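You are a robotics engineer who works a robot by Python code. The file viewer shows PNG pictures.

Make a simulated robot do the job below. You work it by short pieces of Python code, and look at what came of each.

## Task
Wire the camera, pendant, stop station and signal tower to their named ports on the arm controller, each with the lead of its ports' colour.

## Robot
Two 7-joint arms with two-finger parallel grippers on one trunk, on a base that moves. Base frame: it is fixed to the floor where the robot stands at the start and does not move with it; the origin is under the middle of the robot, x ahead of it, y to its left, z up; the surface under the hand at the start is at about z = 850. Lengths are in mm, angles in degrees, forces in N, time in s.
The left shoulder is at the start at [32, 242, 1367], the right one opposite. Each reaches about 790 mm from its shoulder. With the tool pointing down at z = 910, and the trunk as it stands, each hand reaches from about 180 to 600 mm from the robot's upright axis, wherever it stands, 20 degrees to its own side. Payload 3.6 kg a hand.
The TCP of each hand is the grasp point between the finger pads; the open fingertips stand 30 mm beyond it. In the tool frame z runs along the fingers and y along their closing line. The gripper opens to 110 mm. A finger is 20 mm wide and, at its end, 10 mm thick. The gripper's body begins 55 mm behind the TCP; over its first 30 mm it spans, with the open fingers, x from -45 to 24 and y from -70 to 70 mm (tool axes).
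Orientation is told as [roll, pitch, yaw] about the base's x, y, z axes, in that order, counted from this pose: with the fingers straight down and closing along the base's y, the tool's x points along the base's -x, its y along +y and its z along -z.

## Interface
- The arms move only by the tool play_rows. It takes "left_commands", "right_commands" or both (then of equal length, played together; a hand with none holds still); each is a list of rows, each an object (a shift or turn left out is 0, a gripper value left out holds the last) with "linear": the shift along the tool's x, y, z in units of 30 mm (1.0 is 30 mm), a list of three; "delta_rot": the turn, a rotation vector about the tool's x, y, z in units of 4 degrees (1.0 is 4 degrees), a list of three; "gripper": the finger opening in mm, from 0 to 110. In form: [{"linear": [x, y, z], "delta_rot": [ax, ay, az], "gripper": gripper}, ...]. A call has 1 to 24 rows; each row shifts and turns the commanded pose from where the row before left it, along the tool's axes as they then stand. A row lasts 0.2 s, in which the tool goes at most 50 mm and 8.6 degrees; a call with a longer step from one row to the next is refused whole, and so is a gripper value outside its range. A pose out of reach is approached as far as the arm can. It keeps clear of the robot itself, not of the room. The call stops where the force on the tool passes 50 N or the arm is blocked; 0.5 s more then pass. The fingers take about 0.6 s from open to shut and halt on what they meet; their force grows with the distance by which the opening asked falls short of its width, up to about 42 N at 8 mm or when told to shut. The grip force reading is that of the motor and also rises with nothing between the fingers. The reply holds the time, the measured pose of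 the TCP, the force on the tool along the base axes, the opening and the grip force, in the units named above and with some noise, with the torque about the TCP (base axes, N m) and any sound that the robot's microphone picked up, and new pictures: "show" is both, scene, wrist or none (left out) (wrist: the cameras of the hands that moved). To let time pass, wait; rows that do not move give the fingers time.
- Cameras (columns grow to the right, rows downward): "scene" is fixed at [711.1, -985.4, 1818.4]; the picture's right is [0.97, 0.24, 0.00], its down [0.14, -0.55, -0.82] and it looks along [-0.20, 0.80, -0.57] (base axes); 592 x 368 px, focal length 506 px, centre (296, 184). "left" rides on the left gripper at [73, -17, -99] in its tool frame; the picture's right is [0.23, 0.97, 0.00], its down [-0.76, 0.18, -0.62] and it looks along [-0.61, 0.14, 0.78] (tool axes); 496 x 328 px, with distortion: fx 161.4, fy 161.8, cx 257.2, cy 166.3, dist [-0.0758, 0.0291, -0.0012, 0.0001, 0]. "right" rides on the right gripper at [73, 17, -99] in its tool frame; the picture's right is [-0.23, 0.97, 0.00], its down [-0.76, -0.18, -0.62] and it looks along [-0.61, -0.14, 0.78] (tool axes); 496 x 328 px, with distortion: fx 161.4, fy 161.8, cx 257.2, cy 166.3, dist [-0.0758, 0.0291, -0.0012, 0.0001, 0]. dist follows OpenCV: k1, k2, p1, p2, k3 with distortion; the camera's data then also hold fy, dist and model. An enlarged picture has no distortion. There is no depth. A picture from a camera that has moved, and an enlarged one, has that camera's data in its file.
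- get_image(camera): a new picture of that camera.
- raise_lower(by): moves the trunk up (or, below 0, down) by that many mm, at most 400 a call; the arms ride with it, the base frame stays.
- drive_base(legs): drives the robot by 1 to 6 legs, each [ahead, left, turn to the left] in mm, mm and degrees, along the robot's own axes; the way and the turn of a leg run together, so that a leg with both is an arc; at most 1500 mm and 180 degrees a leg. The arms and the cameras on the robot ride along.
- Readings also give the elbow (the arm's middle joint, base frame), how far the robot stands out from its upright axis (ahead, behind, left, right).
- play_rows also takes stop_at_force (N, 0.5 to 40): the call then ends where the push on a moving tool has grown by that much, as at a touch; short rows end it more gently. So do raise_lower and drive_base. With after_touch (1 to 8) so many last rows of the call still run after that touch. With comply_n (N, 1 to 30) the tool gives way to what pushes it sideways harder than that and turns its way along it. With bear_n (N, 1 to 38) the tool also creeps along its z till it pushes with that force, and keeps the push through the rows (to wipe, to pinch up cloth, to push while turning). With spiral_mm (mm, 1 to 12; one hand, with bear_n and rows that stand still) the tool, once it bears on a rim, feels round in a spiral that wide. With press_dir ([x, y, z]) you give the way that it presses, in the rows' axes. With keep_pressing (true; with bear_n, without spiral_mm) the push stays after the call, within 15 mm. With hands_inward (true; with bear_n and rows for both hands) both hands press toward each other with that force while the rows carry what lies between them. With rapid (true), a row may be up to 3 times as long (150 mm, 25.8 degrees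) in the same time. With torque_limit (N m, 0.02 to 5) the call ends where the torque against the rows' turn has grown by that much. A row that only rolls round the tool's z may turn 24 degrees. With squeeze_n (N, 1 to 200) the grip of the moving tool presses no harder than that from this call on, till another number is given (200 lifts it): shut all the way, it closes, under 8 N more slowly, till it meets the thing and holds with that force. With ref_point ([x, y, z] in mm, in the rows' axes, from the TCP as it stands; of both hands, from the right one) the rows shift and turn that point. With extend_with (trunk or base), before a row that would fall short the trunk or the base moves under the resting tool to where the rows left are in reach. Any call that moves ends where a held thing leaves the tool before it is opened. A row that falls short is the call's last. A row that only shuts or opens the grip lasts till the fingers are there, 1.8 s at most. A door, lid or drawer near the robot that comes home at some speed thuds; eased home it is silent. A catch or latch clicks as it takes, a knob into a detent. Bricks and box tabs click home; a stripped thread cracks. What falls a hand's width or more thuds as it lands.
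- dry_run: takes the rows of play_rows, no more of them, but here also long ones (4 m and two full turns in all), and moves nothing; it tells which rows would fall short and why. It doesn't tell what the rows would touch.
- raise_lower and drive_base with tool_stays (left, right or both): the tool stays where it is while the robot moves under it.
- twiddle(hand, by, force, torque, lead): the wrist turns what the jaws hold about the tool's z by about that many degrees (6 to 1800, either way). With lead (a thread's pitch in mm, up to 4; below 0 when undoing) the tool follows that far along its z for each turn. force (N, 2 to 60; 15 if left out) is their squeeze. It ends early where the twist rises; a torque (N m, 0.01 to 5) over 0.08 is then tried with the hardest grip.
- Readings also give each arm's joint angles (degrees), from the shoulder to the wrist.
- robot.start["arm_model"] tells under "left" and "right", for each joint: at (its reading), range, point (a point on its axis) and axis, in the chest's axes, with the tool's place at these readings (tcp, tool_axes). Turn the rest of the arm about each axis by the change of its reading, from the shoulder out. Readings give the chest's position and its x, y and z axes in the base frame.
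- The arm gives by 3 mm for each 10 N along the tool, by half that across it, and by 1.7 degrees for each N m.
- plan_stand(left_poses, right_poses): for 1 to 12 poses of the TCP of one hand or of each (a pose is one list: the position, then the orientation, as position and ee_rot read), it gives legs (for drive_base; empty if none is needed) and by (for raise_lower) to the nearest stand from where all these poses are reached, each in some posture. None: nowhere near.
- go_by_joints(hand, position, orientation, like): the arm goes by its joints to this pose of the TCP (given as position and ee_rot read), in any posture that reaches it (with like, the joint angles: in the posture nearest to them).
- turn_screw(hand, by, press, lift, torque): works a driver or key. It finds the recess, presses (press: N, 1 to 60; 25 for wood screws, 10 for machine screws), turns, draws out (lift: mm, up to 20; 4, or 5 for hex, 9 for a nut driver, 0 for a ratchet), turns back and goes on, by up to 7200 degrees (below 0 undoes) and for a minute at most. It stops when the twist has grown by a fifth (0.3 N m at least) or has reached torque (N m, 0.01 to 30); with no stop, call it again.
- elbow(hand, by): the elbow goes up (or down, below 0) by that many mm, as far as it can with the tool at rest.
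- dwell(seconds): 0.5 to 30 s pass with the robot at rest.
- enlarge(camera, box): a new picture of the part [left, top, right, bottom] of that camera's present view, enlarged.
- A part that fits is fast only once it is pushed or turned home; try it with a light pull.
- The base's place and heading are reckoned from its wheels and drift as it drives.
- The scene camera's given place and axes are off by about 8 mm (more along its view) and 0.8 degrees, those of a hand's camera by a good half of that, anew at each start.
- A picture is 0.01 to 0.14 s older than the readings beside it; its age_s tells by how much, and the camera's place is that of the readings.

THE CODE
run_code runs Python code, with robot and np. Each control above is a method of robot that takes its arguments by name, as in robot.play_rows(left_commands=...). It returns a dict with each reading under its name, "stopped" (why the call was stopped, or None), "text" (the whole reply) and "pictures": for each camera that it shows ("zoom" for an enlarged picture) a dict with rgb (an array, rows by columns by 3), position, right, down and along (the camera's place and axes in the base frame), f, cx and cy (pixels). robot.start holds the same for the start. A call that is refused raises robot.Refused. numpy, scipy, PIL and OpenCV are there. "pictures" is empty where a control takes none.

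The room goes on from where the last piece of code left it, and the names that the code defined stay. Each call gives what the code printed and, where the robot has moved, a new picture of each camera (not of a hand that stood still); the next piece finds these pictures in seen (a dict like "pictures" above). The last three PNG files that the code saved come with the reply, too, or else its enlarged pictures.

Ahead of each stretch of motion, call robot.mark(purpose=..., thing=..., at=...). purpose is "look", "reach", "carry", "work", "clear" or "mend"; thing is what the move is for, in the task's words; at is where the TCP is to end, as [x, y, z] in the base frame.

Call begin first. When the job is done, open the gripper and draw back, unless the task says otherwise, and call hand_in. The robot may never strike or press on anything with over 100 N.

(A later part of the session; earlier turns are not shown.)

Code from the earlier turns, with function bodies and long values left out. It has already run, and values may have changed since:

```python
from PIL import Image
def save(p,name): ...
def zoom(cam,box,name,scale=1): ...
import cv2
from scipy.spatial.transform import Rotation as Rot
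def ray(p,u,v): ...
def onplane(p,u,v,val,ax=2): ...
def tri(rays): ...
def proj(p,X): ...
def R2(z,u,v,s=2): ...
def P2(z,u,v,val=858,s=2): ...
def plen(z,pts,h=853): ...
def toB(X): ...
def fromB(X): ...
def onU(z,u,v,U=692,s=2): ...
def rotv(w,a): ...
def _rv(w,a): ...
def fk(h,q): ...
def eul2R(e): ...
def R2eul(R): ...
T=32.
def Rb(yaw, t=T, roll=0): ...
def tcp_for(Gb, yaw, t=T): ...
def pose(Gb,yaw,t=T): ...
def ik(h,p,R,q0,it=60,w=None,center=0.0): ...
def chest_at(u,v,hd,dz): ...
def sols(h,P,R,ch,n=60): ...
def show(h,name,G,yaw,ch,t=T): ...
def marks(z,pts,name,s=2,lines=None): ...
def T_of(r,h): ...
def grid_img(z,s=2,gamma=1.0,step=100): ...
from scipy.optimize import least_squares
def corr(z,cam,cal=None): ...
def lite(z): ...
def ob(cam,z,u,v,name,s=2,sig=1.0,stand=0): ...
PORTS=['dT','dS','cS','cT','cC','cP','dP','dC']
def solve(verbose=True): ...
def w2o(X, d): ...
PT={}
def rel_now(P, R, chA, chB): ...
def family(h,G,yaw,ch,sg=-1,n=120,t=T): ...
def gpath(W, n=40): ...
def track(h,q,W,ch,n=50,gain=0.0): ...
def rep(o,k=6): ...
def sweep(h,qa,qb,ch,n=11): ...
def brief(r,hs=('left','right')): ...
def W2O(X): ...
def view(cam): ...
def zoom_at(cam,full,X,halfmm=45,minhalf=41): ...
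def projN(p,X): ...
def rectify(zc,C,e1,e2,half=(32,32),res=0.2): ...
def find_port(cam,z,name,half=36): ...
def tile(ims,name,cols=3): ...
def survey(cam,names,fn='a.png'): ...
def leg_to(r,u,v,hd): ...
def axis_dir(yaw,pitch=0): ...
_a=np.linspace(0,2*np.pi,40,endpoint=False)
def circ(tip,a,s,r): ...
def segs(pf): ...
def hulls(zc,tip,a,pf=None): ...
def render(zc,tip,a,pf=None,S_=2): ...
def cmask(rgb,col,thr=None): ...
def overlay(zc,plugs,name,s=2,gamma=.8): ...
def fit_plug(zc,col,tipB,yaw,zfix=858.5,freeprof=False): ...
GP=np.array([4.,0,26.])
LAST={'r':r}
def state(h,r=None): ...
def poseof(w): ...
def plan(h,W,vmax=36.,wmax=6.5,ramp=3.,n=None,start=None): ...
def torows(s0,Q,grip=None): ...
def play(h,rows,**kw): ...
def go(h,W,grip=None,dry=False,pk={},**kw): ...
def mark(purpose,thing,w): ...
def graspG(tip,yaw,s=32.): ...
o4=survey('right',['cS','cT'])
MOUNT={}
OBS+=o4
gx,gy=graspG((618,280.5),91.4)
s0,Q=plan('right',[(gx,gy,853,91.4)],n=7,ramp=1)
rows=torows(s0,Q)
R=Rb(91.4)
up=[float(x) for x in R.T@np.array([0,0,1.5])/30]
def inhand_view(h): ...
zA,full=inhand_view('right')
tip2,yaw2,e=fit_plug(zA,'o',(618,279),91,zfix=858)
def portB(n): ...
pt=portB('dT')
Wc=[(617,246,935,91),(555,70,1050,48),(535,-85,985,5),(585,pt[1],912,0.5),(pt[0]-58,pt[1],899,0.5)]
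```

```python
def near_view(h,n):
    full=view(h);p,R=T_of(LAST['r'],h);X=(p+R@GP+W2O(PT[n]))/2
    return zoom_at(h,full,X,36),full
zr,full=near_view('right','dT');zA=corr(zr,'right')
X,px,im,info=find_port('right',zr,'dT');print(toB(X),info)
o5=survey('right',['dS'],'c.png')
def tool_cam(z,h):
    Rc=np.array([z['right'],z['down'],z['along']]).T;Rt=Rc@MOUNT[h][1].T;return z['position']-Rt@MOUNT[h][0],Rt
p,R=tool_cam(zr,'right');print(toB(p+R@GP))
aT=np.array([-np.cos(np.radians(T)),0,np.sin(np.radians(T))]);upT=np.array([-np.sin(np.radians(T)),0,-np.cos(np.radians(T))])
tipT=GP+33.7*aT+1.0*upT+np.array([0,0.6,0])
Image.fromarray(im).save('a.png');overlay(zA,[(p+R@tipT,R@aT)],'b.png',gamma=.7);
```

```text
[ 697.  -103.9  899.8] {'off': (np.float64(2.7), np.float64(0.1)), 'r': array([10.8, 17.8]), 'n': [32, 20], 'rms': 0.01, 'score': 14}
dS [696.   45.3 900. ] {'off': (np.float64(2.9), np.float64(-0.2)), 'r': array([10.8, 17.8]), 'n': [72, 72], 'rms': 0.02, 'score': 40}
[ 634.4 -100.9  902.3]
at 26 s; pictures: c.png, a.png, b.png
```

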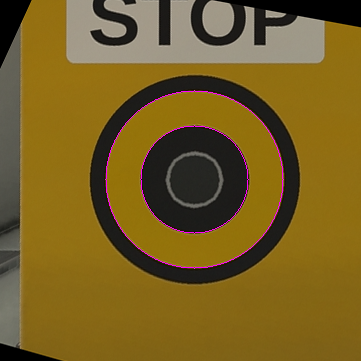

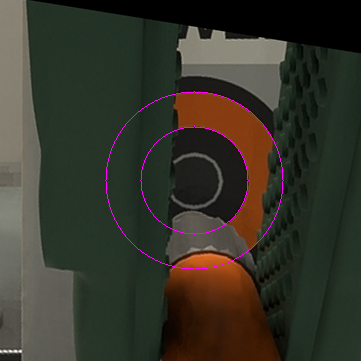

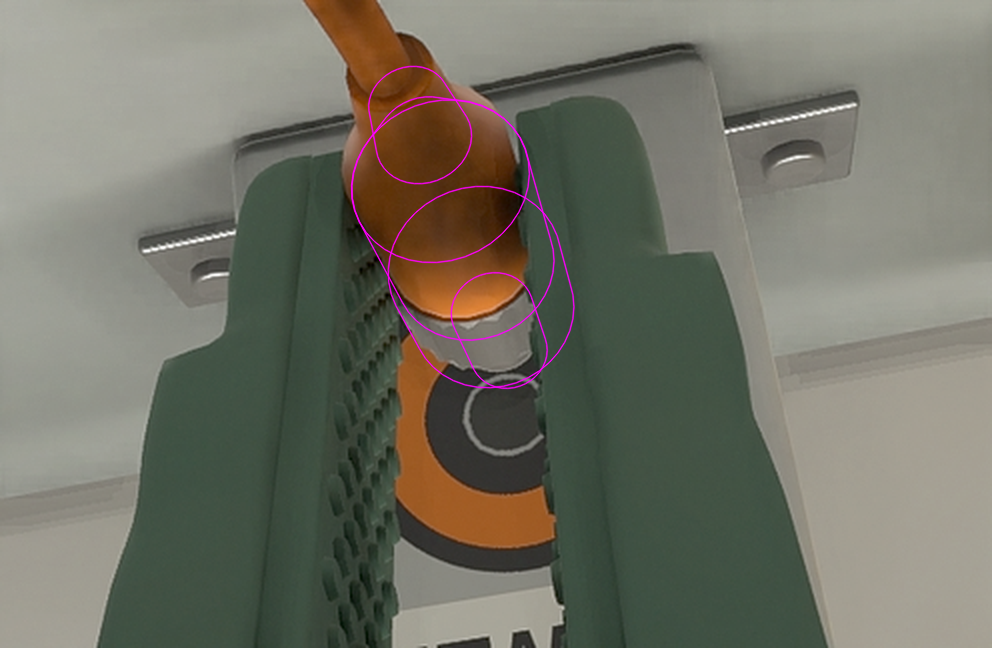

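```python
def fit_feats(zc,p,R,F,tip0,s=2,sy=1.0,sup=0.7,sa=2.0):
    # F: list of (s,r,[pixels]); returns tip and axis in tool frame
    global _a
    def model(x):
        tip=tip0+x[0]*aT+x[1]*np.array([0,1,0])+x[2]*upT;a=aT+np.radians(x[3])*np.array([0,1,0])+np.radians(x[4])*upT;return tip,a/np.linalg.norm(a)
    th=np.linspace(0,2*np.pi,720)
    def res(x):
        tip,a=model(x);tip=p+R@tip;a=R@a;e1=np.cross(a,[0,0,1.]);e1/=np.linalg.norm(e1);e2=np.cross(a,e1);out=[]
        for s_,r_,pts in F:
            u,v=projN(zc,tip-a*s_+r_*(np.cos(th)[:,None]*e1+np.sin(th)[:,None]*e2));u=(u+.5)*s-.5;v=(v+.5)*s-.5
            C=np.c_[u,v].astype(np.float32)
            out+=[cv2.pointPolygonTest(C,(float(q[0]),float(q[1])),True)/3 for q in pts]
        return np.r_[out,x[0]/sa,x[1]/sy,x[2]/sup,x[3]/1.5,x[4]/3]
    S_=least_squares(res,np.zeros(5),diff_step=None,x_scale=1.,jac=lambda x:np.array([(res(x+d)-res(x-d))/.1 for d in np.eye(5)*.05]).T)
    print('fit',S_.x,'res',np.round(S_.fun,1));return model(S_.x)
F=[(54,3.2,[(347,75),(360,92),(385,98),(415,85),(430,60),(415,36)]),(23.3,7.8,[(405,295),(425,313),(455,320),(490,312),(520,290)]),(12,8.5,[(420,345),(440,362),(465,369)]),(0.6,4.3,[(475,368),(495,371),(515,366),(530,353)])]
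tipT,axT=fit_feats(zA,p,R,F,GP+33.*aT+0.5*upT)
overlay(zA,[(p+R@tipT,R@axT)],'b.png',gamma=.7)
print('tip',toB(p+R@tipT),'axis',np.round(toB(R@axT),3).tolist(),'port',toB(X))
```

```text
fit [-1.9  0.1 -0.3  0.3  1.4] res [-0.5  0.2  0.6  0.5 -0.5  0.5  1.3 -0.4 -1.  -0.8 -0.3  0.6 -0.2 -0.2
 -0.5  0.5  0.6  0.6 -0.9  0.1 -0.4  0.2  0.5]
tip [ 665.6 -100.5  902.5] axis [1.0, 0.013, 0.024] port [ 697.  -103.9  899.8]
at 26 s; pictures: b.png
```

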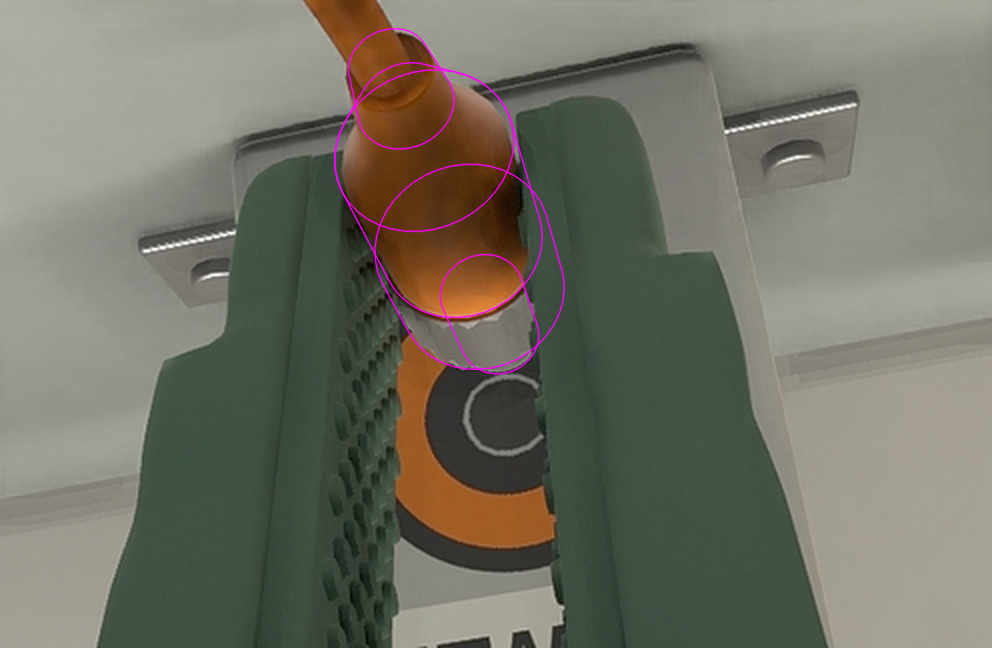

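```python
OBS+=o5;OBS.append(('right',lite(zr),px,'dT',1.0,1))
s=state('right');d=toB(X)-toB(p+R@tipT);print(d)
tgt=s[:3]+d-np.array([7,0.06,0])
r=go('right',[(tgt[0]-10,tgt[1]-.1,tgt[2],.4),(tgt[0],tgt[1],tgt[2],.4)],pk=dict(vmax=10,ramp=1.5))
zr,full=near_view('right','dT');zA=corr(zr,'right');p,R=tool_cam(zr,'right')
X2,px,im,info=find_port('right',zr,'dT');print(toB(X2),info,'tip',toB(p+R@tipT))
overlay(zA,[(p+R@tipT,R@axT)],'b.png',gamma=.7);Image.fromarray(im).save('a.png')
```

```text
[31.4 -3.4 -2.8]
rows 4
t 27.2 stopped None base [29.9, 223.2, 17.1] chest [54.8, 231.8, 1269.5]
  right G [ 660.3 -104.6  899.3] rpy [ -0.1 -32.    0.2] F [ 0.  -0.2  0.6] w 14.3 41.9 q [ 60.  53. -76.  94.  61. -65.  69.] elb [ 319. -267. 1154.]
   ["right joints allow a turn about the tool's z of: [110.0, -270.0]"]
[ 697.  -104.7  903.1] {'off': (np.float64(3.6), np.float64(-3.3)), 'r': array([ 8.8, 16.9]), 'n': [37, 7], 'rms': 0.27, 'score': 12} tip [ 691.6 -104.3  901.8]
at 27 s; pictures: scene, right, b.png, a.png
```

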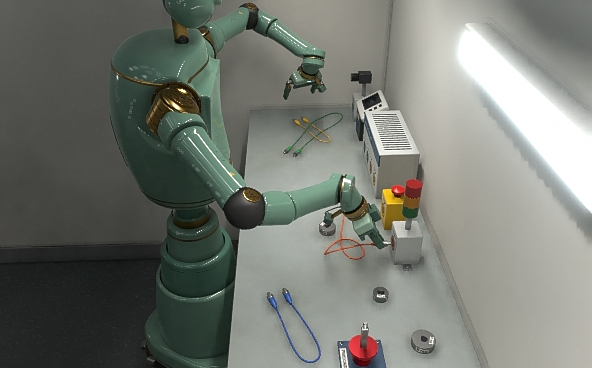

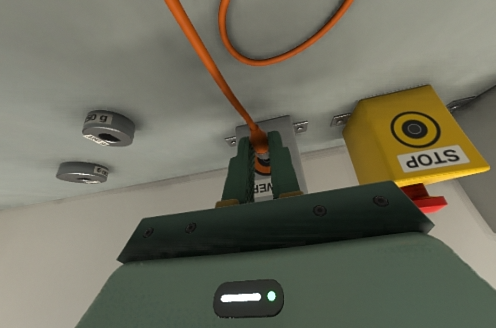

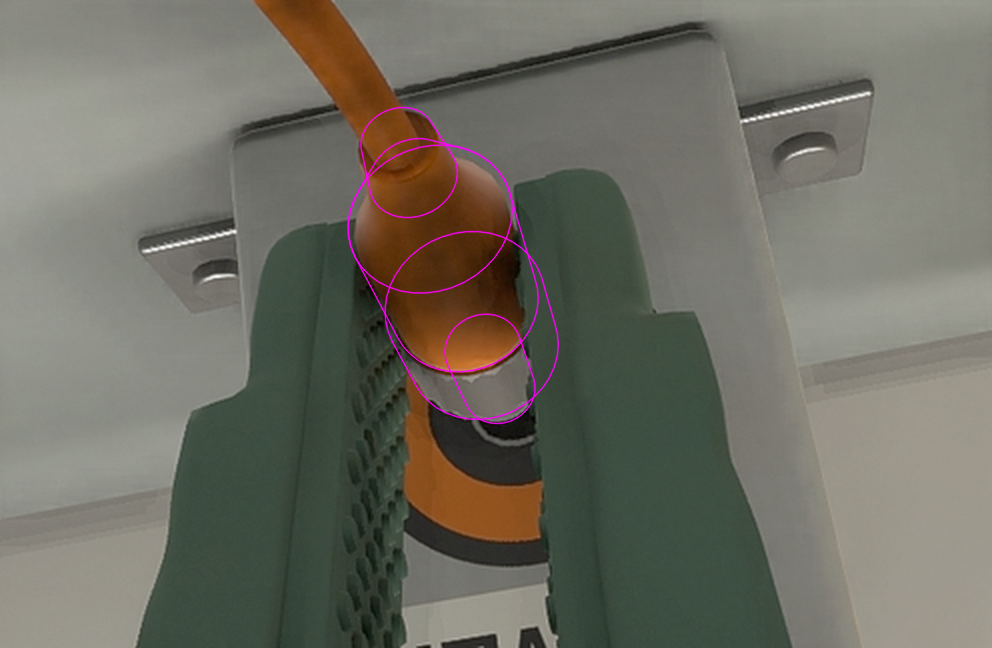

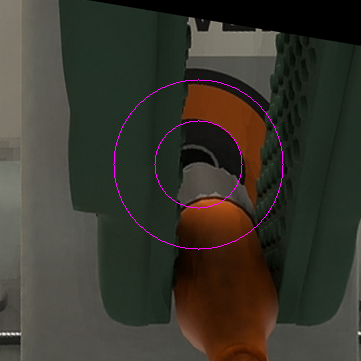

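```python
def along(h,vecB,n=1):
    p,R=T_of(LAST['r'],h);return [{'linear':[float(x) for x in R.T@fromB(vecB)/30/n]} for _ in range(n)]
mark('work','orange lead, plug into the signal tower',(678,-104.5,899,0.4))
r=play('right',along('right',[24,0.2,-0.4],8),stop_at_force=12,show='wrist')
```

```text
t 29.2 stopped stopped in row 7 (right hand): the force on the tool changed by as much as was asked; the commanded pose now lies on the row's line, as far along as the tool got base [30.0, 223.2, 17.2] chest [54.4, 229.9, 1268.6]
  right G [ 674.2 -103.8  899.9] rpy [ -0.2 -31.8   0.4] F [-4.7 -1.2  2.9] w 14.3 41.9 q [ 61.  51. -75.  90.  63. -65.  66.] elb [ 328. -260. 1154.]
   ["right joints allow a turn about the tool's z of: [110.0, -260.0]", "stopped in row 7 (right hand): the force on the tool changed by as much as was asked; the commanded pose now lies on the row's line, as far along as the tool got"]
at 29 s; pictures: scene, right
```

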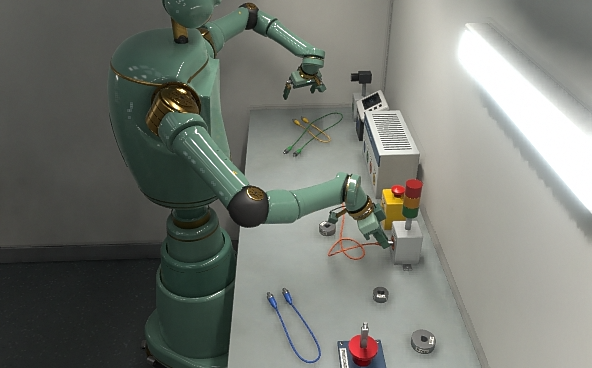

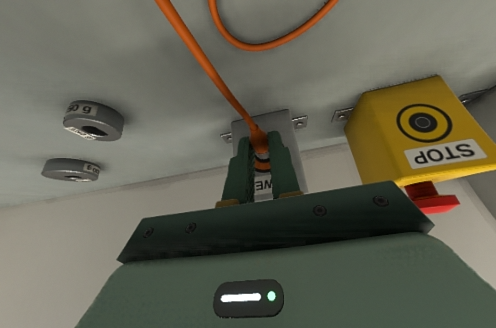

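```python
r=play('right',along('right',[10,0.1,0],6),stop_at_force=24,show='wrist')
zr,full=near_view('right','dT');zA=corr(zr,'right');p,R=tool_cam(zr,'right');print('tip',toB(p+R@tipT),r['right_moment'])
overlay(zA,[(p+R@tipT,R@axT)],'b.png',gamma=.7);
zs=zoom('scene',[360,215,430,265],'a.png',2)
```

```text
t 30.6 stopped None base [29.8, 223.2, 17.1] chest [53.4, 229.3, 1269.6]
  right G [ 676.4 -103.9  899.5] rpy [ -0.4 -31.4   0.3] F [-18.8  -0.8   2.4] w 14.3 41.9 q [ 62.  50. -75.  88.  64. -65.  65.] elb [ 330. -256. 1151.]
   ["right joints allow a turn about the tool's z of: [170.0, -250.0]", 'heard: snap']
tip [ 708.5 -103.2  900.6] [-0.11, 0.17, -0.09]
at 31 s; pictures: scene, right, b.png, a.png
```

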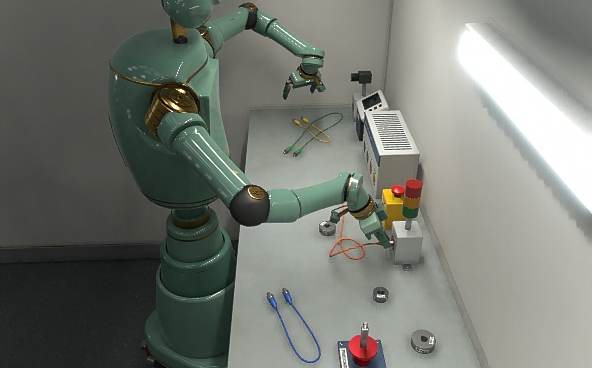

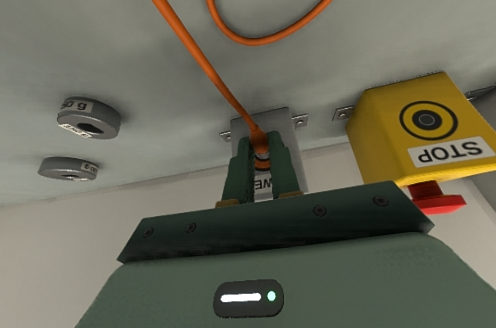

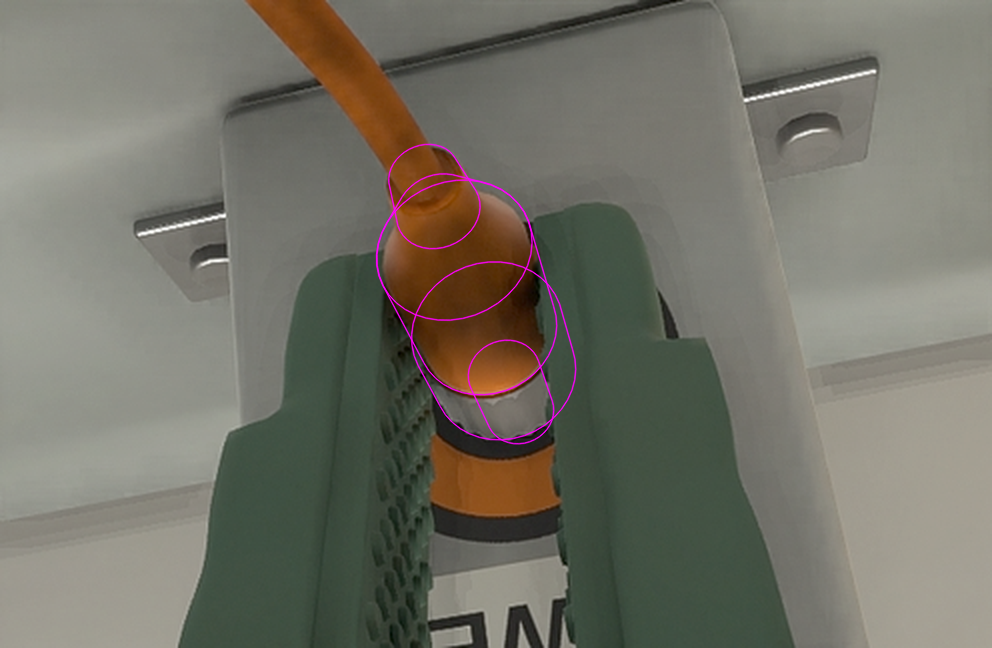

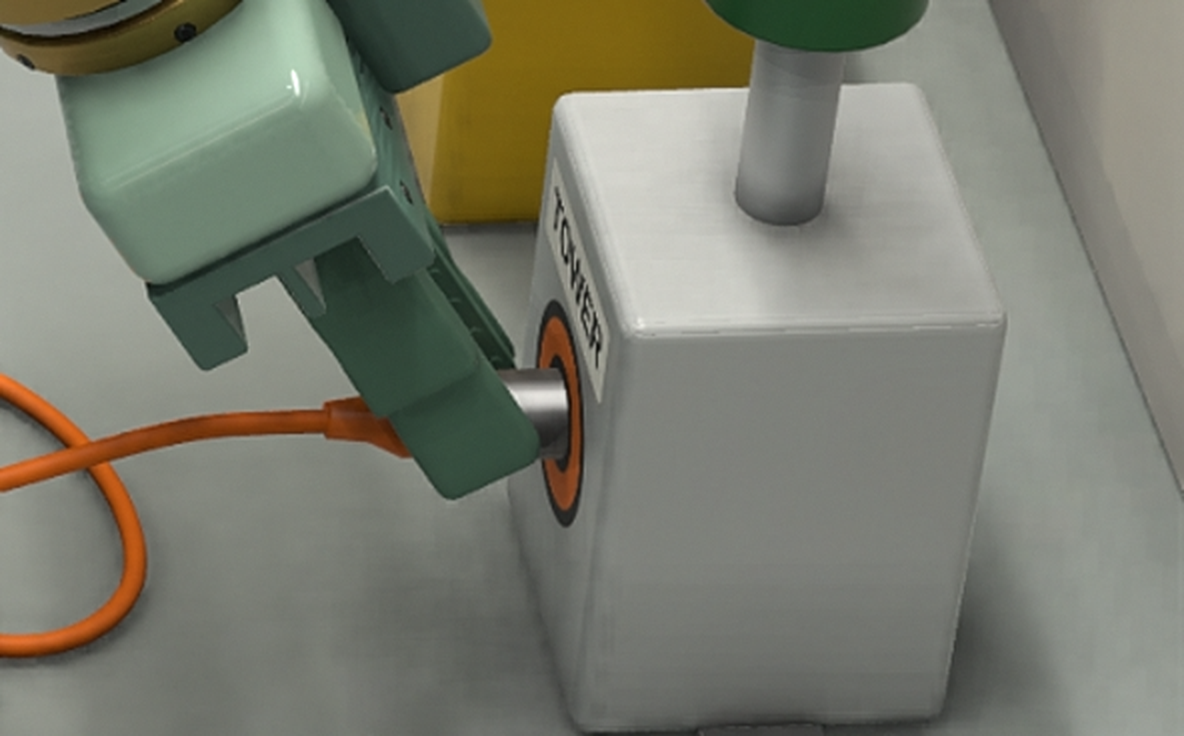

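```python
r=play('right',along('right',[-12,-0.1,0],4)+[{},{}])
```

```text
t 31.9 stopped None base [30.1, 223.3, 17.2] chest [57.5, 231.1, 1270.8]
  right G [ 676.9 -102.5  900. ] rpy [ -0.2 -32.7   0.3] F [10.3 -0.4  0.1] w 14.3 42.0 q [ 61.  51. -75.  90.  61. -64.  67.] elb [ 327. -258. 1151.]
   ["right joints allow a turn about the tool's z of: [110.0, -270.0]"]
at 32 s; pictures: scene
```

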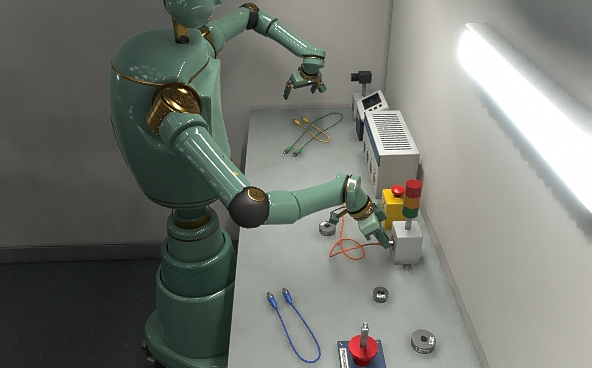

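```python
def release(h,W,fwd,thing,nxt,width=30,pk={}):
    s=state(h);mark('clear',thing,(s[0]-28,s[1],s[2]+45,s[3]))
    play(h,along(h,[fwd,0,0])+[{'gripper':width}])
    if nxt: mark(*nxt)
    s=state(h)
    return go(h,[(s[0]-24,s[1],s[2]+42,s[3])]+W,pk=pk)
r=release('right',[(590,40,995,40),(580,215,965,86),(580,248,925,91)],4,'orange lead, plug in the signal tower',('reach','orange lead, plug for the TOWER port',(580,250,857,91)))
full=view('right');zA=corr(zoom_at('right',full,fromB([579,255,858]),45),'right');grid_img(zA).save('b.png')
```

```text
t 32.8 stopped None base [29.8, 223.2, 17.1] chest [55.7, 230.4, 1269.4]
  right G [ 675.8 -105.3  899.7] rpy [  0.  -32.    0.4] F [-0.4 -0.5 -0.5] w 30.2 0.1 q [ 61.  51. -75.  90.  62. -64.  66.] elb [ 327. -258. 1151.]
   ["right joints allow a turn about the tool's z of: [170.0, -260.0]"]
rows 20
t 37.2 stopped None base [29.9, 223.2, 17.1] chest [55.8, 229.6, 1270.0]
  right G [581.8 249.3 923.1] rpy [  0.5 -31.8  90.5] F [-0.4  0.  -0.3] w 30.2 0.0 q [ 67.  16. -77.  78. 101. -73. -16.] elb [ 412.  -97. 1131.]
   ["right joints allow a turn about the tool's z of: [230.0, -150.0]"]
at 37 s; pictures: scene, right, b.png
```

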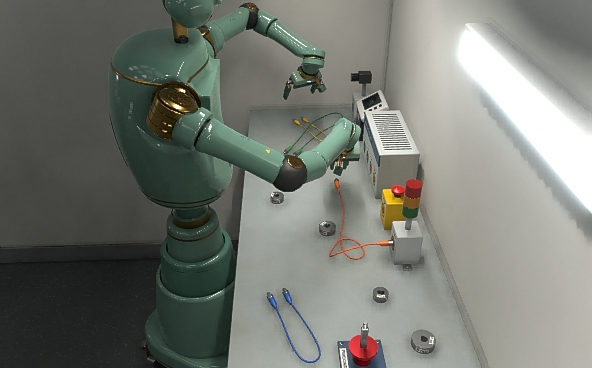

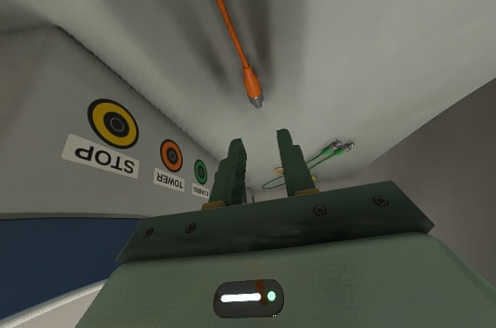

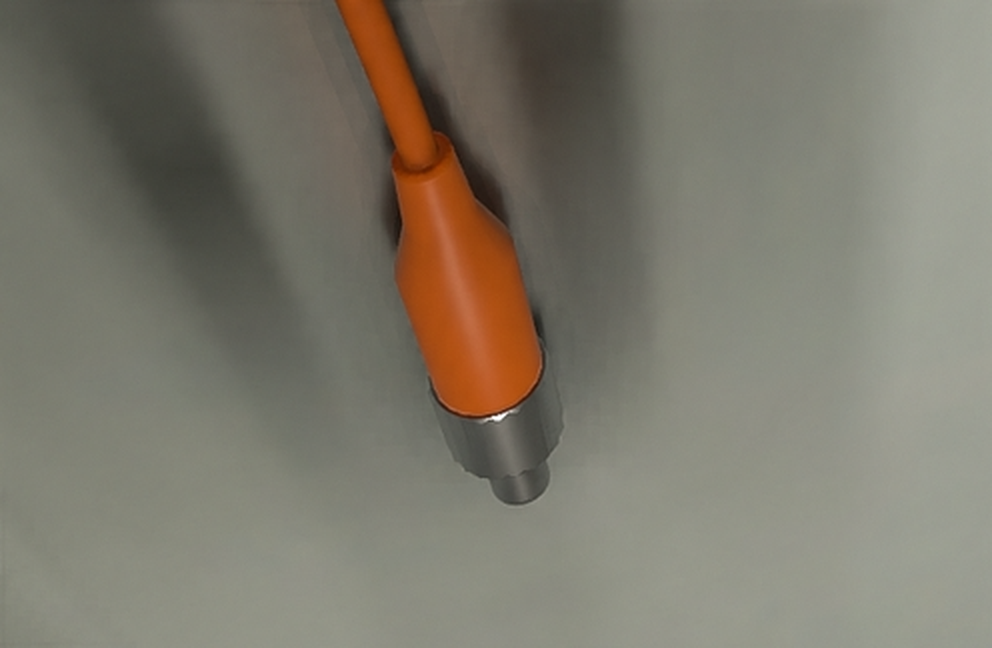

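```python
def fit_plug(zc,col,tipB,yaw,zfix=858.2):
    m=cmask(zc['rgb'],col);x=np.array([tipB[0],tipB[1],yaw],float)
    for blur in (12,5,2,1):
        def f(x): return (cv2.GaussianBlur(render(zc,fromB([x[0],x[1],zfix]),axis_dir(x[2]))*keep,(0,0),blur)-mb)[roi]
        for it in range(5):
            tip,a=fromB([x[0],x[1],zfix]),axis_dir(x[2])
            u,v=projN(zc,np.vstack([circ(tip,a,50,4.5),circ(tip,a,85,12)]));keep=np.ones(m.shape,np.uint8)
            if blur<10: cv2.fillConvexPoly(keep,cv2.convexHull(np.c_[u,v].astype(np.int32)),0)
            mb=cv2.GaussianBlur(m*keep,(0,0),blur)
            roi=cv2.dilate((render(zc,tip,a)>0).astype(np.uint8),np.ones((4*blur+13,)*2,np.uint8))>0
            r0=f(x);J=np.array([(f(x+d)-f(x-d))/(2*d.sum()) for d in np.diag([.4,.4,1.])]).T;x=x-np.linalg.lstsq(J,r0,rcond=None)[0]
    return np.array([x[0],x[1],zfix]),x[2],float(np.abs(f(x)).mean())
def look_plug(h,col,tip0,yaw0,fn='b.png'):
    full=view(h);zr=zoom_at(h,full,fromB(tip0)-25*axis_dir(yaw0),45);zc=corr(zr,h)
    p,R=tool_cam(zr,h);dG=state(h)[:3]-toB(p+R@GP)
    tip,yaw,e=fit_plug(zc,col,tip0,yaw0,858.2-dG[2]*.5);overlay(zc,[(fromB(tip),axis_dir(yaw))],fn)
    print('plug',tip,round(yaw,1),round(e,3),'reading-camera',dG);return tip+dG*.5,yaw
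tip,yaw=look_plug('right','o',(579,282,858),91)
o6=survey('right',['cS','cT','cC']);OBS+=o6
gx,gy=graspG(tip,yaw)
def grab(h,gx,gy,yaw,z=857.6,grip=None):
    s=state(h)
    s0,Q=plan(h,[(gx,gy,min(s[2]-10,890),yaw),(gx,gy,z,yaw)],vmax=20,ramp=2.5)
    return play(h,torows(s0,Q,grip)+[{},{'gripper':0}],show='wrist')
```

```text
plug [580.4 283.  859. ] 91.5 0.043 reading-camera [-0.5 -1.6 -1.7]
cS [694.7 213.7 900.6] {'off': (np.float64(-1.3), np.float64(-0.7)), 'r': array([10.8, 17.7]), 'n': [72, 72], 'rms': 0.04, 'score': 40}
cT [694.2 282.9 900.6] {'off': (np.float64(-0.5), np.float64(-0.8)), 'r': array([10.7, 17.7]), 'n': [72, 72], 'rms': 0.05, 'score': 40}
cC [693.7 352.1 900.7] {'off': (np.float64(0.2), np.float64(-0.9)), 'r': array([10.8, 17.8]), 'n': [72, 72], 'rms': 0.07, 'score': 40}
at 37 s; pictures: b.png, a.png
```

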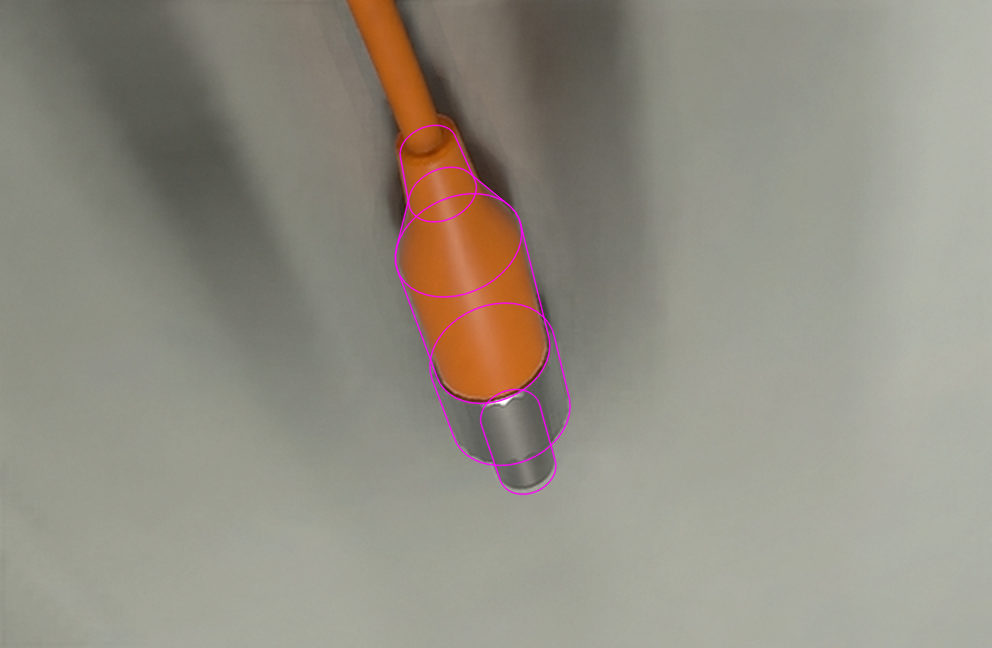

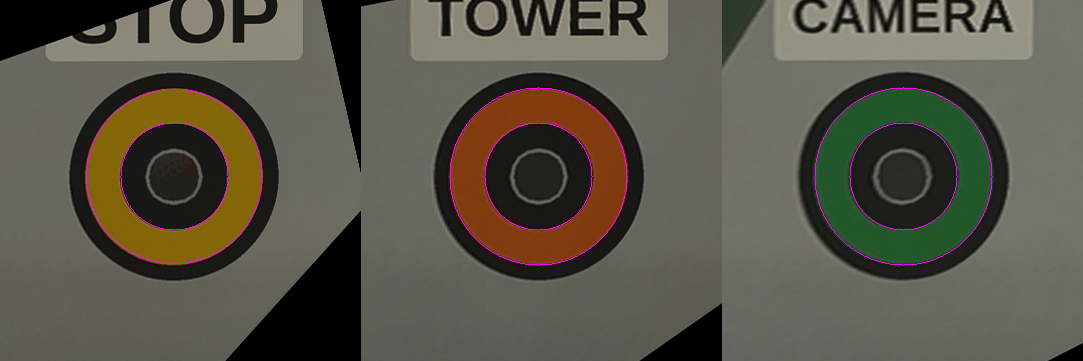

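```python
r=grab('right',gx,gy,yaw)
def held(h): return 12.5<LAST['r'][h+'_grip_width']<17.5 and LAST['r'][h+'_gripper_force']>30
if held('right'):
    pt=portB('cT');print(pt)
    mark('carry','orange lead, plug for the TOWER port',(pt[0]-20,pt[1],899.5,0.4))
    r=go('right',[(gx,gy+1,885,yaw-3),(585,268,915,45),(612,pt[1],903,3),(pt[0]-58,pt[1],900,0.4)])
    zr,full=near_view('right','cT');zA=corr(zr,'right');p,R=tool_cam(zr,'right')
    X,px,im,info=find_port('right',zr,'cT');print(toB(X),info,'tip',toB(p+R@tipT))
    overlay(zA,[(p+R@tipT,R@axT)],'b.png',gamma=.7);Image.fromarray(im).save('a.png')
```

```text
t 39.1 stopped None base [29.9, 223.2, 17.1] chest [55.8, 229.9, 1269.9]
  right G [578.9 252.2 857.7] rpy [ -0.5 -32.   92. ] F [ 0.4 -0.7 -0.4] w 14.4 41.8 q [ 60.  13. -77.  70.  97. -67. -26.] elb [ 398.  -77. 1096.]
   ["right joints allow a turn about the tool's z of: [200.0, -140.0]"]
[694.2 282.4 899.8]
rows 18
t 43.1 stopped None base [29.9, 223.2, 17.1] chest [56.3, 231.2, 1269.4]
  right G [640.8 280.7 899. ] rpy [  0.  -32.2   0.3] F [-0.9 -0.8  0.4] w 14.4 42.3 q [ 61.  -5. -77.  67.  51. -94. 100.] elb [ 398.   19. 1098.]
   ["right joints allow a turn about the tool's z of: [90.0, -280.0]"]
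[694.2 281.  900.2] {'off': (np.float64(1.4), np.float64(-0.4)), 'r': array([10.7, 17.6]), 'n': [27, 27], 'rms': 0.03, 'score': 14} tip [669.8 280.4 900. ]
at 43 s; pictures: scene, right, b.png, a.png
```

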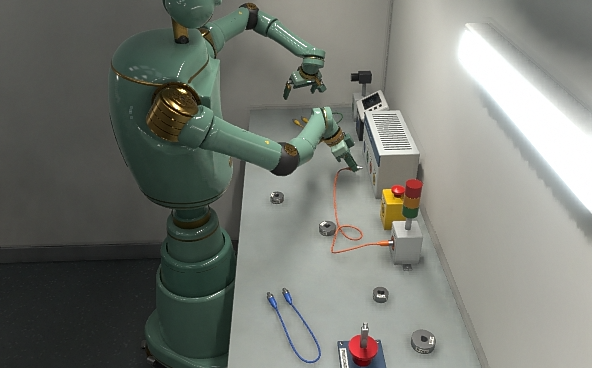

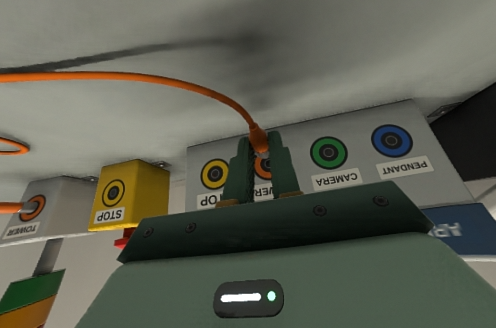

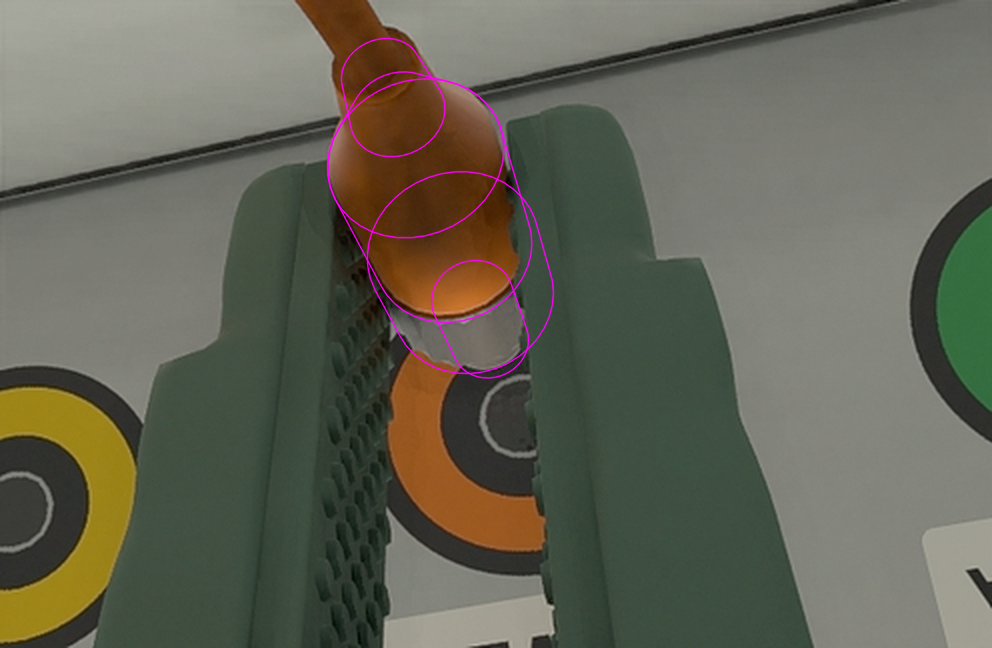

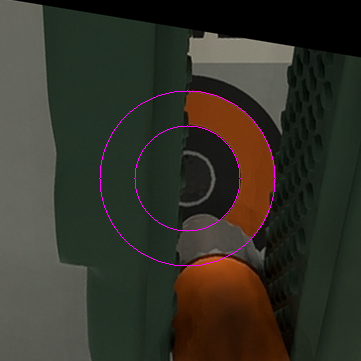

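```python
def insert(h,d,thing,extra=8.5,yawN=0.45):
    # d: port centre minus pin tip (bench axes)
    s=state(h);k=np.tan(np.radians(yawN));mark('work',thing,(s[0]+d[0]+12,s[1]+d[1],s[2]+d[2],s[3]))
    a=d[0]-5;b=5+12+extra;n=int(round(b/2.6));na=max(2,int(np.ceil(a/5)))
    r=play(h,along(h,[a,d[1]-5*k,d[2]],na)+along(h,[b,b*k,0],n),stop_at_force=24,show='wrist')
    s2=state(h);print('   advanced',round(s2[0]-s[0],1),'expected',round(d[0]+12,1));return r
def tug(h,want=4.5):
    F=toB(LAST['r'][h+'_force'])[0];s=state(h);r=play(h,along(h,[-(want-F)/2.4,0,0],3)+[{},{}]);print('   moved',round(state(h)[0]-s[0],1));return r
r=insert('right',np.array([25.5,0.7,0.1]),'orange lead, plug into the TOWER port')
if 'snap' in r['text']: r=tug('right')
```

```text
t 46.4 stopped None base [29.8, 223.1, 17.1] chest [53.3, 228.6, 1268.4]
  right G [677.  281.5 899.3] rpy [ -0.2 -31.4   0.3] F [-17.3  -4.9   0.3] w 14.4 41.8 q [ 65. -10. -76.  52.  51. -85.  90.] elb [ 404.   48. 1124.]
   ["right joints allow a turn about the tool's z of: [100.0, -270.0]", 'heard: snap']
   advanced 36.2 expected 37.5
t 47.9 stopped None base [30.0, 223.2, 17.1] chest [56.1, 231.8, 1269.4]
  right G [676.9 281.5 899. ] rpy [ -0.1 -32.3   0.2] F [ 2.7 -1.4 -2. ] w 14.4 42.2 q [ 65.  -9. -77.  54.  51. -85.  92.] elb [ 404.   44. 1121.]
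   ["right joints allow a turn about the tool's z of: [100.0, -270.0]"]
   moved -0.1
at 48 s; pictures: scene, right
```

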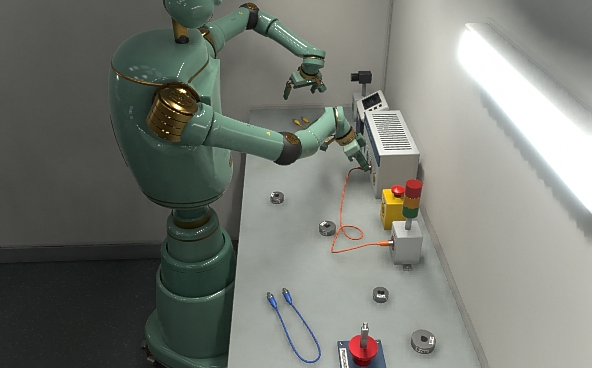

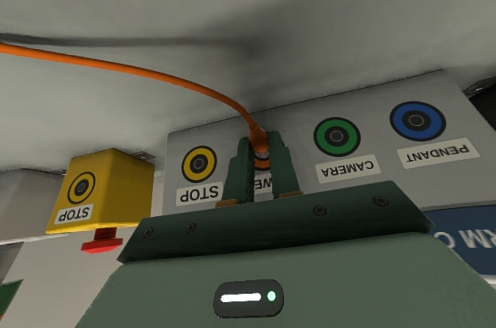

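```python
r=release('right',[(590,150,1000,15),(545,-60,990,35)],1,'orange lead, plug in the TOWER port',None)
solve()
print([toB(W2O(PT[n])) for n in ('yAt','yBt')])
tipY,yawY=look_plug('left','y',toB(W2O(PT['yAt'])),116.5)
zs=zoom('scene',[315,150,425,270],'a.png',2)
```

```text
t 48.6 stopped None base [29.8, 223.2, 17.1] chest [55.2, 230.8, 1269.6]
  right G [677.7 282.1 900.3] rpy [  0.1 -31.8   0.2] F [-0.2  0.1  0.3] w 30.2 0.0 q [ 65. -10. -77.  53.  52. -85.  91.] elb [ 406.   43. 1123.]
   ["right joints allow a turn about the tool's z of: [100.0, -270.0]"]
rows 16
t 52.2 stopped None base [29.9, 223.2, 17.1] chest [55.3, 229.9, 1269.6]
  right G [545.3 -60.1 989.3] rpy [  0.  -32.1  34.7] F [0.1 0.5 0.5] w 30.2 0.1 q [ 46.  70. -54. 123.  82. -69.  35.] elb [ 240. -320. 1184.]
   ["right joints allow a turn about the tool's z of: [130.0, -200.0]"]
cost 93.77653330266509 n 231 plane [16.61, 693.34, 900.56, 858.9] drift [[ 0.   0.   0. ]
 [-1.1  4.9  0.4]]
left [-5.92, -2.13, 4.08, -0.14, -0.0, -0.24]
right [-2.33, 0.06, -1.2, -0.2, -0.44, 0.31]
scene [3.97, 3.64, 2.63, 0.5, -1.03, 0.09]
bAe [ 372.7 -288.   858.8]; bAt [ 352.2 -238.1  858.9]; bBe [ 410.7 -276.   858.8]; bBt [ 392.6 -225.1  858.9]; cC [694.5 345.5 900.7]; cP [694.7 415.4 900.5]; cS [693.9 205.7 900.5]; cT [694.3 275.6 900.6]; dC [695.4 739.  900.6]; dP [695.1 589.7 900.5]; dS [693.6  40.2 900.5]; dT [ 692.8 -109.3  900.5]; gAe [436.4 503.2 859.1]; gAt [406.7 458.2 858.9]; gBe [470.2 482.1 859.1]; gBt [440.6 436.5 858.9]; oAe [578.6 221.3 859. ]; oAt [577.2 275.1 858.9]; oBe [618.1 222.  858.8]; oBt [617.6 275.8 858.9]; yAe [472.7 677.3 858.9]; yAt [448.5 726.  858.9]; yBe [508.4 696.  858.9]; yBt [483.9 743.8 858.9]; 
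big [('right', 'f', np.float64(2.1)), ('right', 'f', np.float64(-2.6)), ('right', 'f', np.float64(-2.3)), ('right', 'cS', np.float64(2.9)), ('right', 'cS', np.float64(-4.6)), ('right', 'cT', np.float64(-2.5)), ('right', 'cS', np.float64(5.2)), ('right', 'cS', np.float64(9.4)), ('right', 'cT', np.float64(2.6)), ('right', 'cT', np.float64(7.6)), ('right', 'cS', np.float64(-3.2)), ('right', 'cS', np.float64(-3.8)), ('right', 'cT', np.float64(-2.3))]
[array([445.3, 729.9, 858.9]), array([480.5, 747.9, 858.9])]
plug [444.9 736.5 858.2] 116.9 0.034 reading-camera [ 0.1 -4.2 -0.1]
at 52 s; pictures: scene, right, b.png, a.png
```

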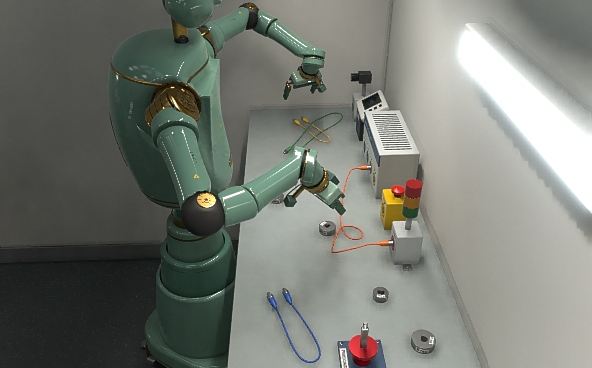

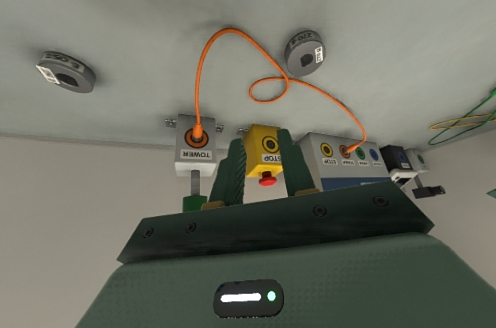

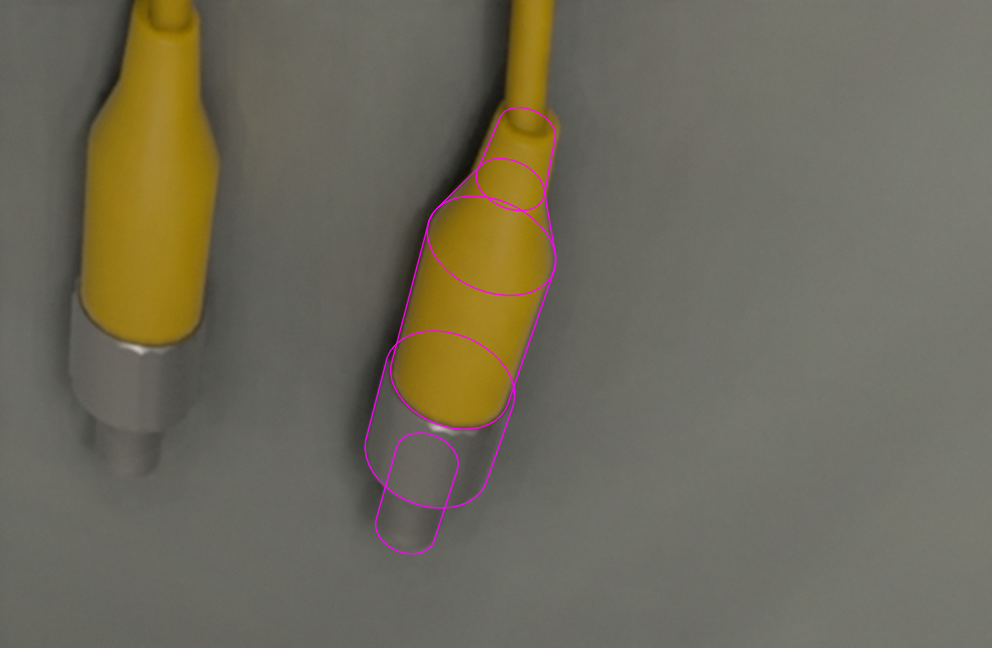

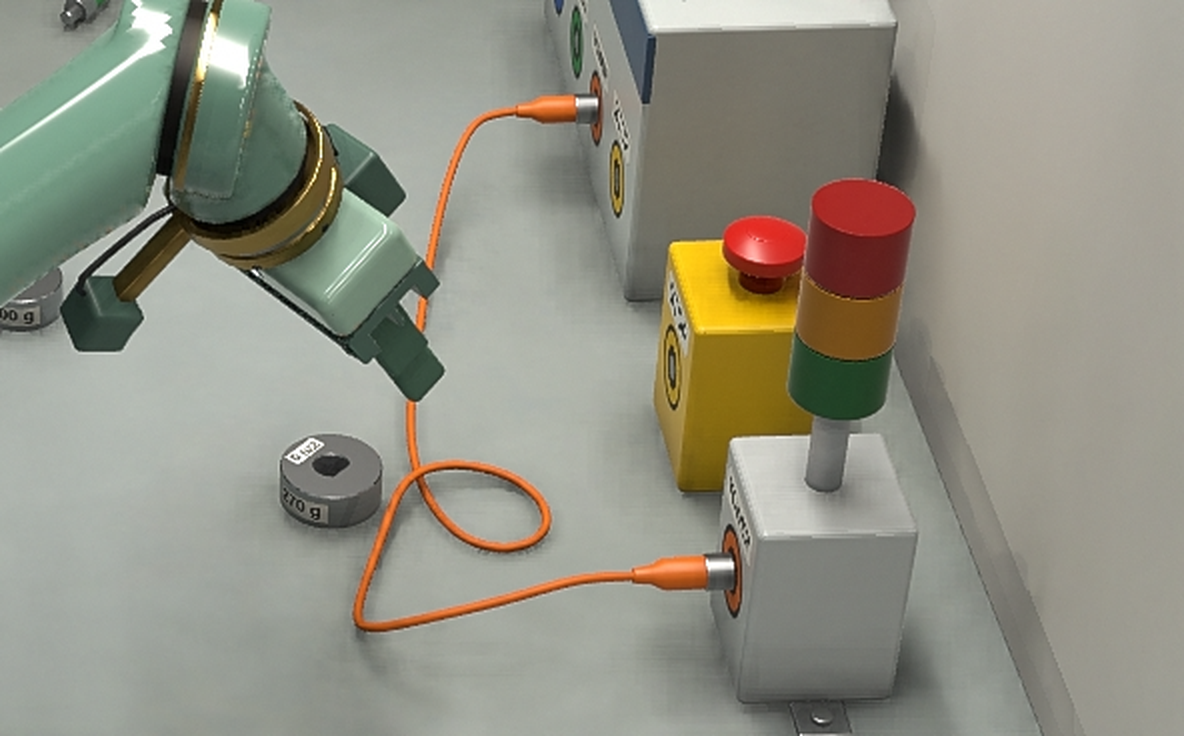

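```python
r=LAST['r']
for h in ('left','right'):
    p,R=T_of(r,h);z=view(h);print(h,R.T@(z['position']-p),MOUNT[h][0],np.degrees(Rot.from_matrix(R.T@np.array([z['right'],z['down'],z['along']]).T@MOUNT[h][1].T).as_rotvec()))
    cp=np.array(r['chest position']);cr=np.array(r['chest axes']).T;pp,RR,_,_=fk(h,r[h+'_joint angles']);print('   reading',p,'fk',cr@pp+cp,'cam',tool_cam(z,h)[0])
print({k:v['position'] for k,v in seen.items()})
print(state('left'))
```

```text
left [ 71.8 -17.4 -98.1] [  75.2  -15.  -100. ] [-0.3  0.1 -0.1]
   reading [ 257.2  790.6 1008.8] fk [ 256.5  789.5 1008.5] cam [ 255.9  794.7 1008.9]
right [ 76.   18.6 -99.5] [ 73.9  17.3 -96.9] [-0.1  0.  -0. ]
   reading [ 532.9   91.9 1013.5] fk [ 530.4   90.9 1012. ] cam [ 529.8   90.3 1014.5]
{'scene': array([ 711.1, -985.4, 1818.4]), 'right': array([ 445.3,   11.7, 1057.4]), 'left': array([ 347. ,  719.8, 1053.5])}
[470.1 691.9 984.7 116.1  32.2   0.1]
at 52 s; pictures: none, as the robot has not moved
```

```python
for i,o in enumerate(OBS):
    if isinstance(o[3],str) and o[3] in PORTS and o[4]==1.0 and o[1]['f']>900 and o[0]!='scene' and i>=58:
        d=np.linalg.norm(PT[o[3]]-o[1]['position']);OBS[i]=o[:4]+(1+o[1]['f']*1.3/d,)+o[5:]
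solve()
def tie(z,h,r=None):
    p,R=T_of(r or LAST['r'],h);o=dict(z);o['position']=p+R@MOUNT[h][0];o['right'],o['down'],o['along']=(R@MOUNT[h][1]).T;return o
def look_plug(h,col,tip0,yaw0,fn='b.png'):
    full=tie(view(h),h);zr=tie(zoom_at(h,full,fromB(tip0)-25*axis_dir(yaw0),45),h);zc=corr(zr,h)
    tip,yaw,e=fit_plug(zc,col,tip0,yaw0,858.2);overlay(zc,[(fromB(tip),axis_dir(yaw))],fn)
    print('plug',tip,round(yaw,1),round(e,3));return tip,yaw
tipY,yawY=look_plug('left','y',(445,732,858),116.5)
gx,gy=graspG(tipY,yawY);print(gx,gy)
ps=portB('cS');print(ps)
WL=[(gx,gy,960,yawY),(480,680,1150,100),(520,640,1320,55)]
WC=[(560,400,1325,10),(580,115,1315,0)]
WD=[(500,122,1200,0),(485,190,1080,0),(545,ps[1],965,0),(ps[0]-58,ps[1],901,0.4)]
go('left',[(gx,gy,858,yawY)]+WL+WC+WD+[(675,ps[1],900,0)],dry=True,pk=dict(n=24,ramp=.1))
r=LAST['r'];chN=(np.array(r['chest position']),np.array(r['chest axes']).T)
rep(track('left',r['left_joint angles'],[tuple(state('left')[:4]),(gx,gy,858,yawY)]+WL+WC+WD,chN,gain=10),12)
```

```text
cost 77.16246947845637 n 231 plane [16.67, 693.83, 899.25, 857.68] drift [[ 0.   0.   0. ]
 [-0.3  6.   0.7]]
left [-5.99, -1.96, 4.19, -0.06, 0.02, -0.25]
right [-2.05, 0.29, -0.9, -0.11, -0.52, 0.3]
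scene [5.7, 4.45, -0.07, 0.49, -1.09, 0.14]
bAe [ 372.3 -288.7  857.5]; bAt [ 351.8 -238.6  857.7]; bBe [ 410.4 -276.7  857.5]; bBt [ 392.2 -225.6  857.6]; cC [694.6 345.6 899.2]; cP [694.8 415.6 899.2]; cS [694.3 206.  899.3]; cT [694.5 275.8 899.2]; dC [695.4 740.1 899.3]; dP [695.1 590.4 899.2]; dS [694.3  40.4 899.3]; dT [ 693.3 -110.7  899.3]; gAe [436.1 503.9 857.8]; gAt [406.4 458.9 857.6]; gBe [470.  482.7 857.9]; gBt [440.3 437.  857.7]; oAe [578.5 221.4 857.7]; oAt [576.7 275.  857.7]; oBe [618.1 222.1 857.6]; oBt [617.2 275.6 857.6]; yAe [472.4 678.2 857.6]; yAt [448.1 727.2 857.7]; yBe [508.  697.  857.6]; yBt [483.5 744.9 857.7]; 
big [('right', 'f', np.float64(-2.5)), ('right', 'f', np.float64(-2.2)), ('right', 'dT', np.float64(-2.0)), ('right', 'cS', np.float64(2.2)), ('right', 'cT', np.float64(4.4)), ('right', 'cT', np.float64(-2.1)), ('right', 'cS', np.float64(4.4)), ('right', 'cS', np.float64(7.2)), ('right', 'cT', np.float64(4.7)), ('right', 'cS', np.float64(-3.3)), ('right', 'cT', np.float64(-3.9))]
plug [445.4 732.7 858.2] 116.8 0.032
459.842989291194 704.086583945748
[696.1 213.  899.3]
rows 24
every row is in reach
  maxerr 0.0 minmargin 13 max elbow v 731 min elbow z 1224
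     [470. 692. 985. 116.] [ 107.   66. -124.  103. -144.  117.  -66.] [ 286.  721. 1284.] 0.0
     [460. 704. 861. 117.] [  85.   61. -119.   91. -142.   98.  -53.] [ 305.  707. 1224.] 0.0
     [ 462.  701. 1014.  115.] [ 111.   70. -123.  106. -148.  123.  -72.] [ 267.  730. 1290.] 0.0
     [ 485.  675. 1181.   95.] [ 144.   65. -132.  111. -149.  140. -104.] [ 251.  720. 1370.] 0.0
     [ 508.  656. 1297.   69.] [ 157.   61. -128.  106. -144.  139. -134.] [ 233.  707. 1413.] 0.0
     [ 539.  562. 1323.   33.] [ 148.   59. -109.  110. -132.  125. -148.] [ 256.  698. 1412.] 0.0
     [ 560.  401. 1325.   10.] [ 138.   42.  -97.  108. -121.  114. -143.] [ 324.  632. 1438.] 0.0
     [ 576.  184. 1321.    2.] [ 133.    7.  -93.   84. -119.  109. -136.] [ 384.  455. 1462.] 0.0
     [ 571.  115. 1304.    0.] [ 132.   -5.  -93.   75. -118.  106. -134.] [ 385.  393. 1453.] 0.0
     [ 490.  151. 1143.    0.] [ 121.    2. -100.  112. -130.  100. -100.] [ 420.  428. 1402.] 0.0
     [ 507.  206. 1017.    0.] [ 110.    7. -116.  118. -145.   89.  -87.] [ 443.  457. 1338.] 0.0
     [638. 213. 901.   0.] [  93.    4. -123.   83. -144.   67.  -98.] [ 450.  444. 1241.] 0.0
at 52 s; pictures: scene, b.png
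```

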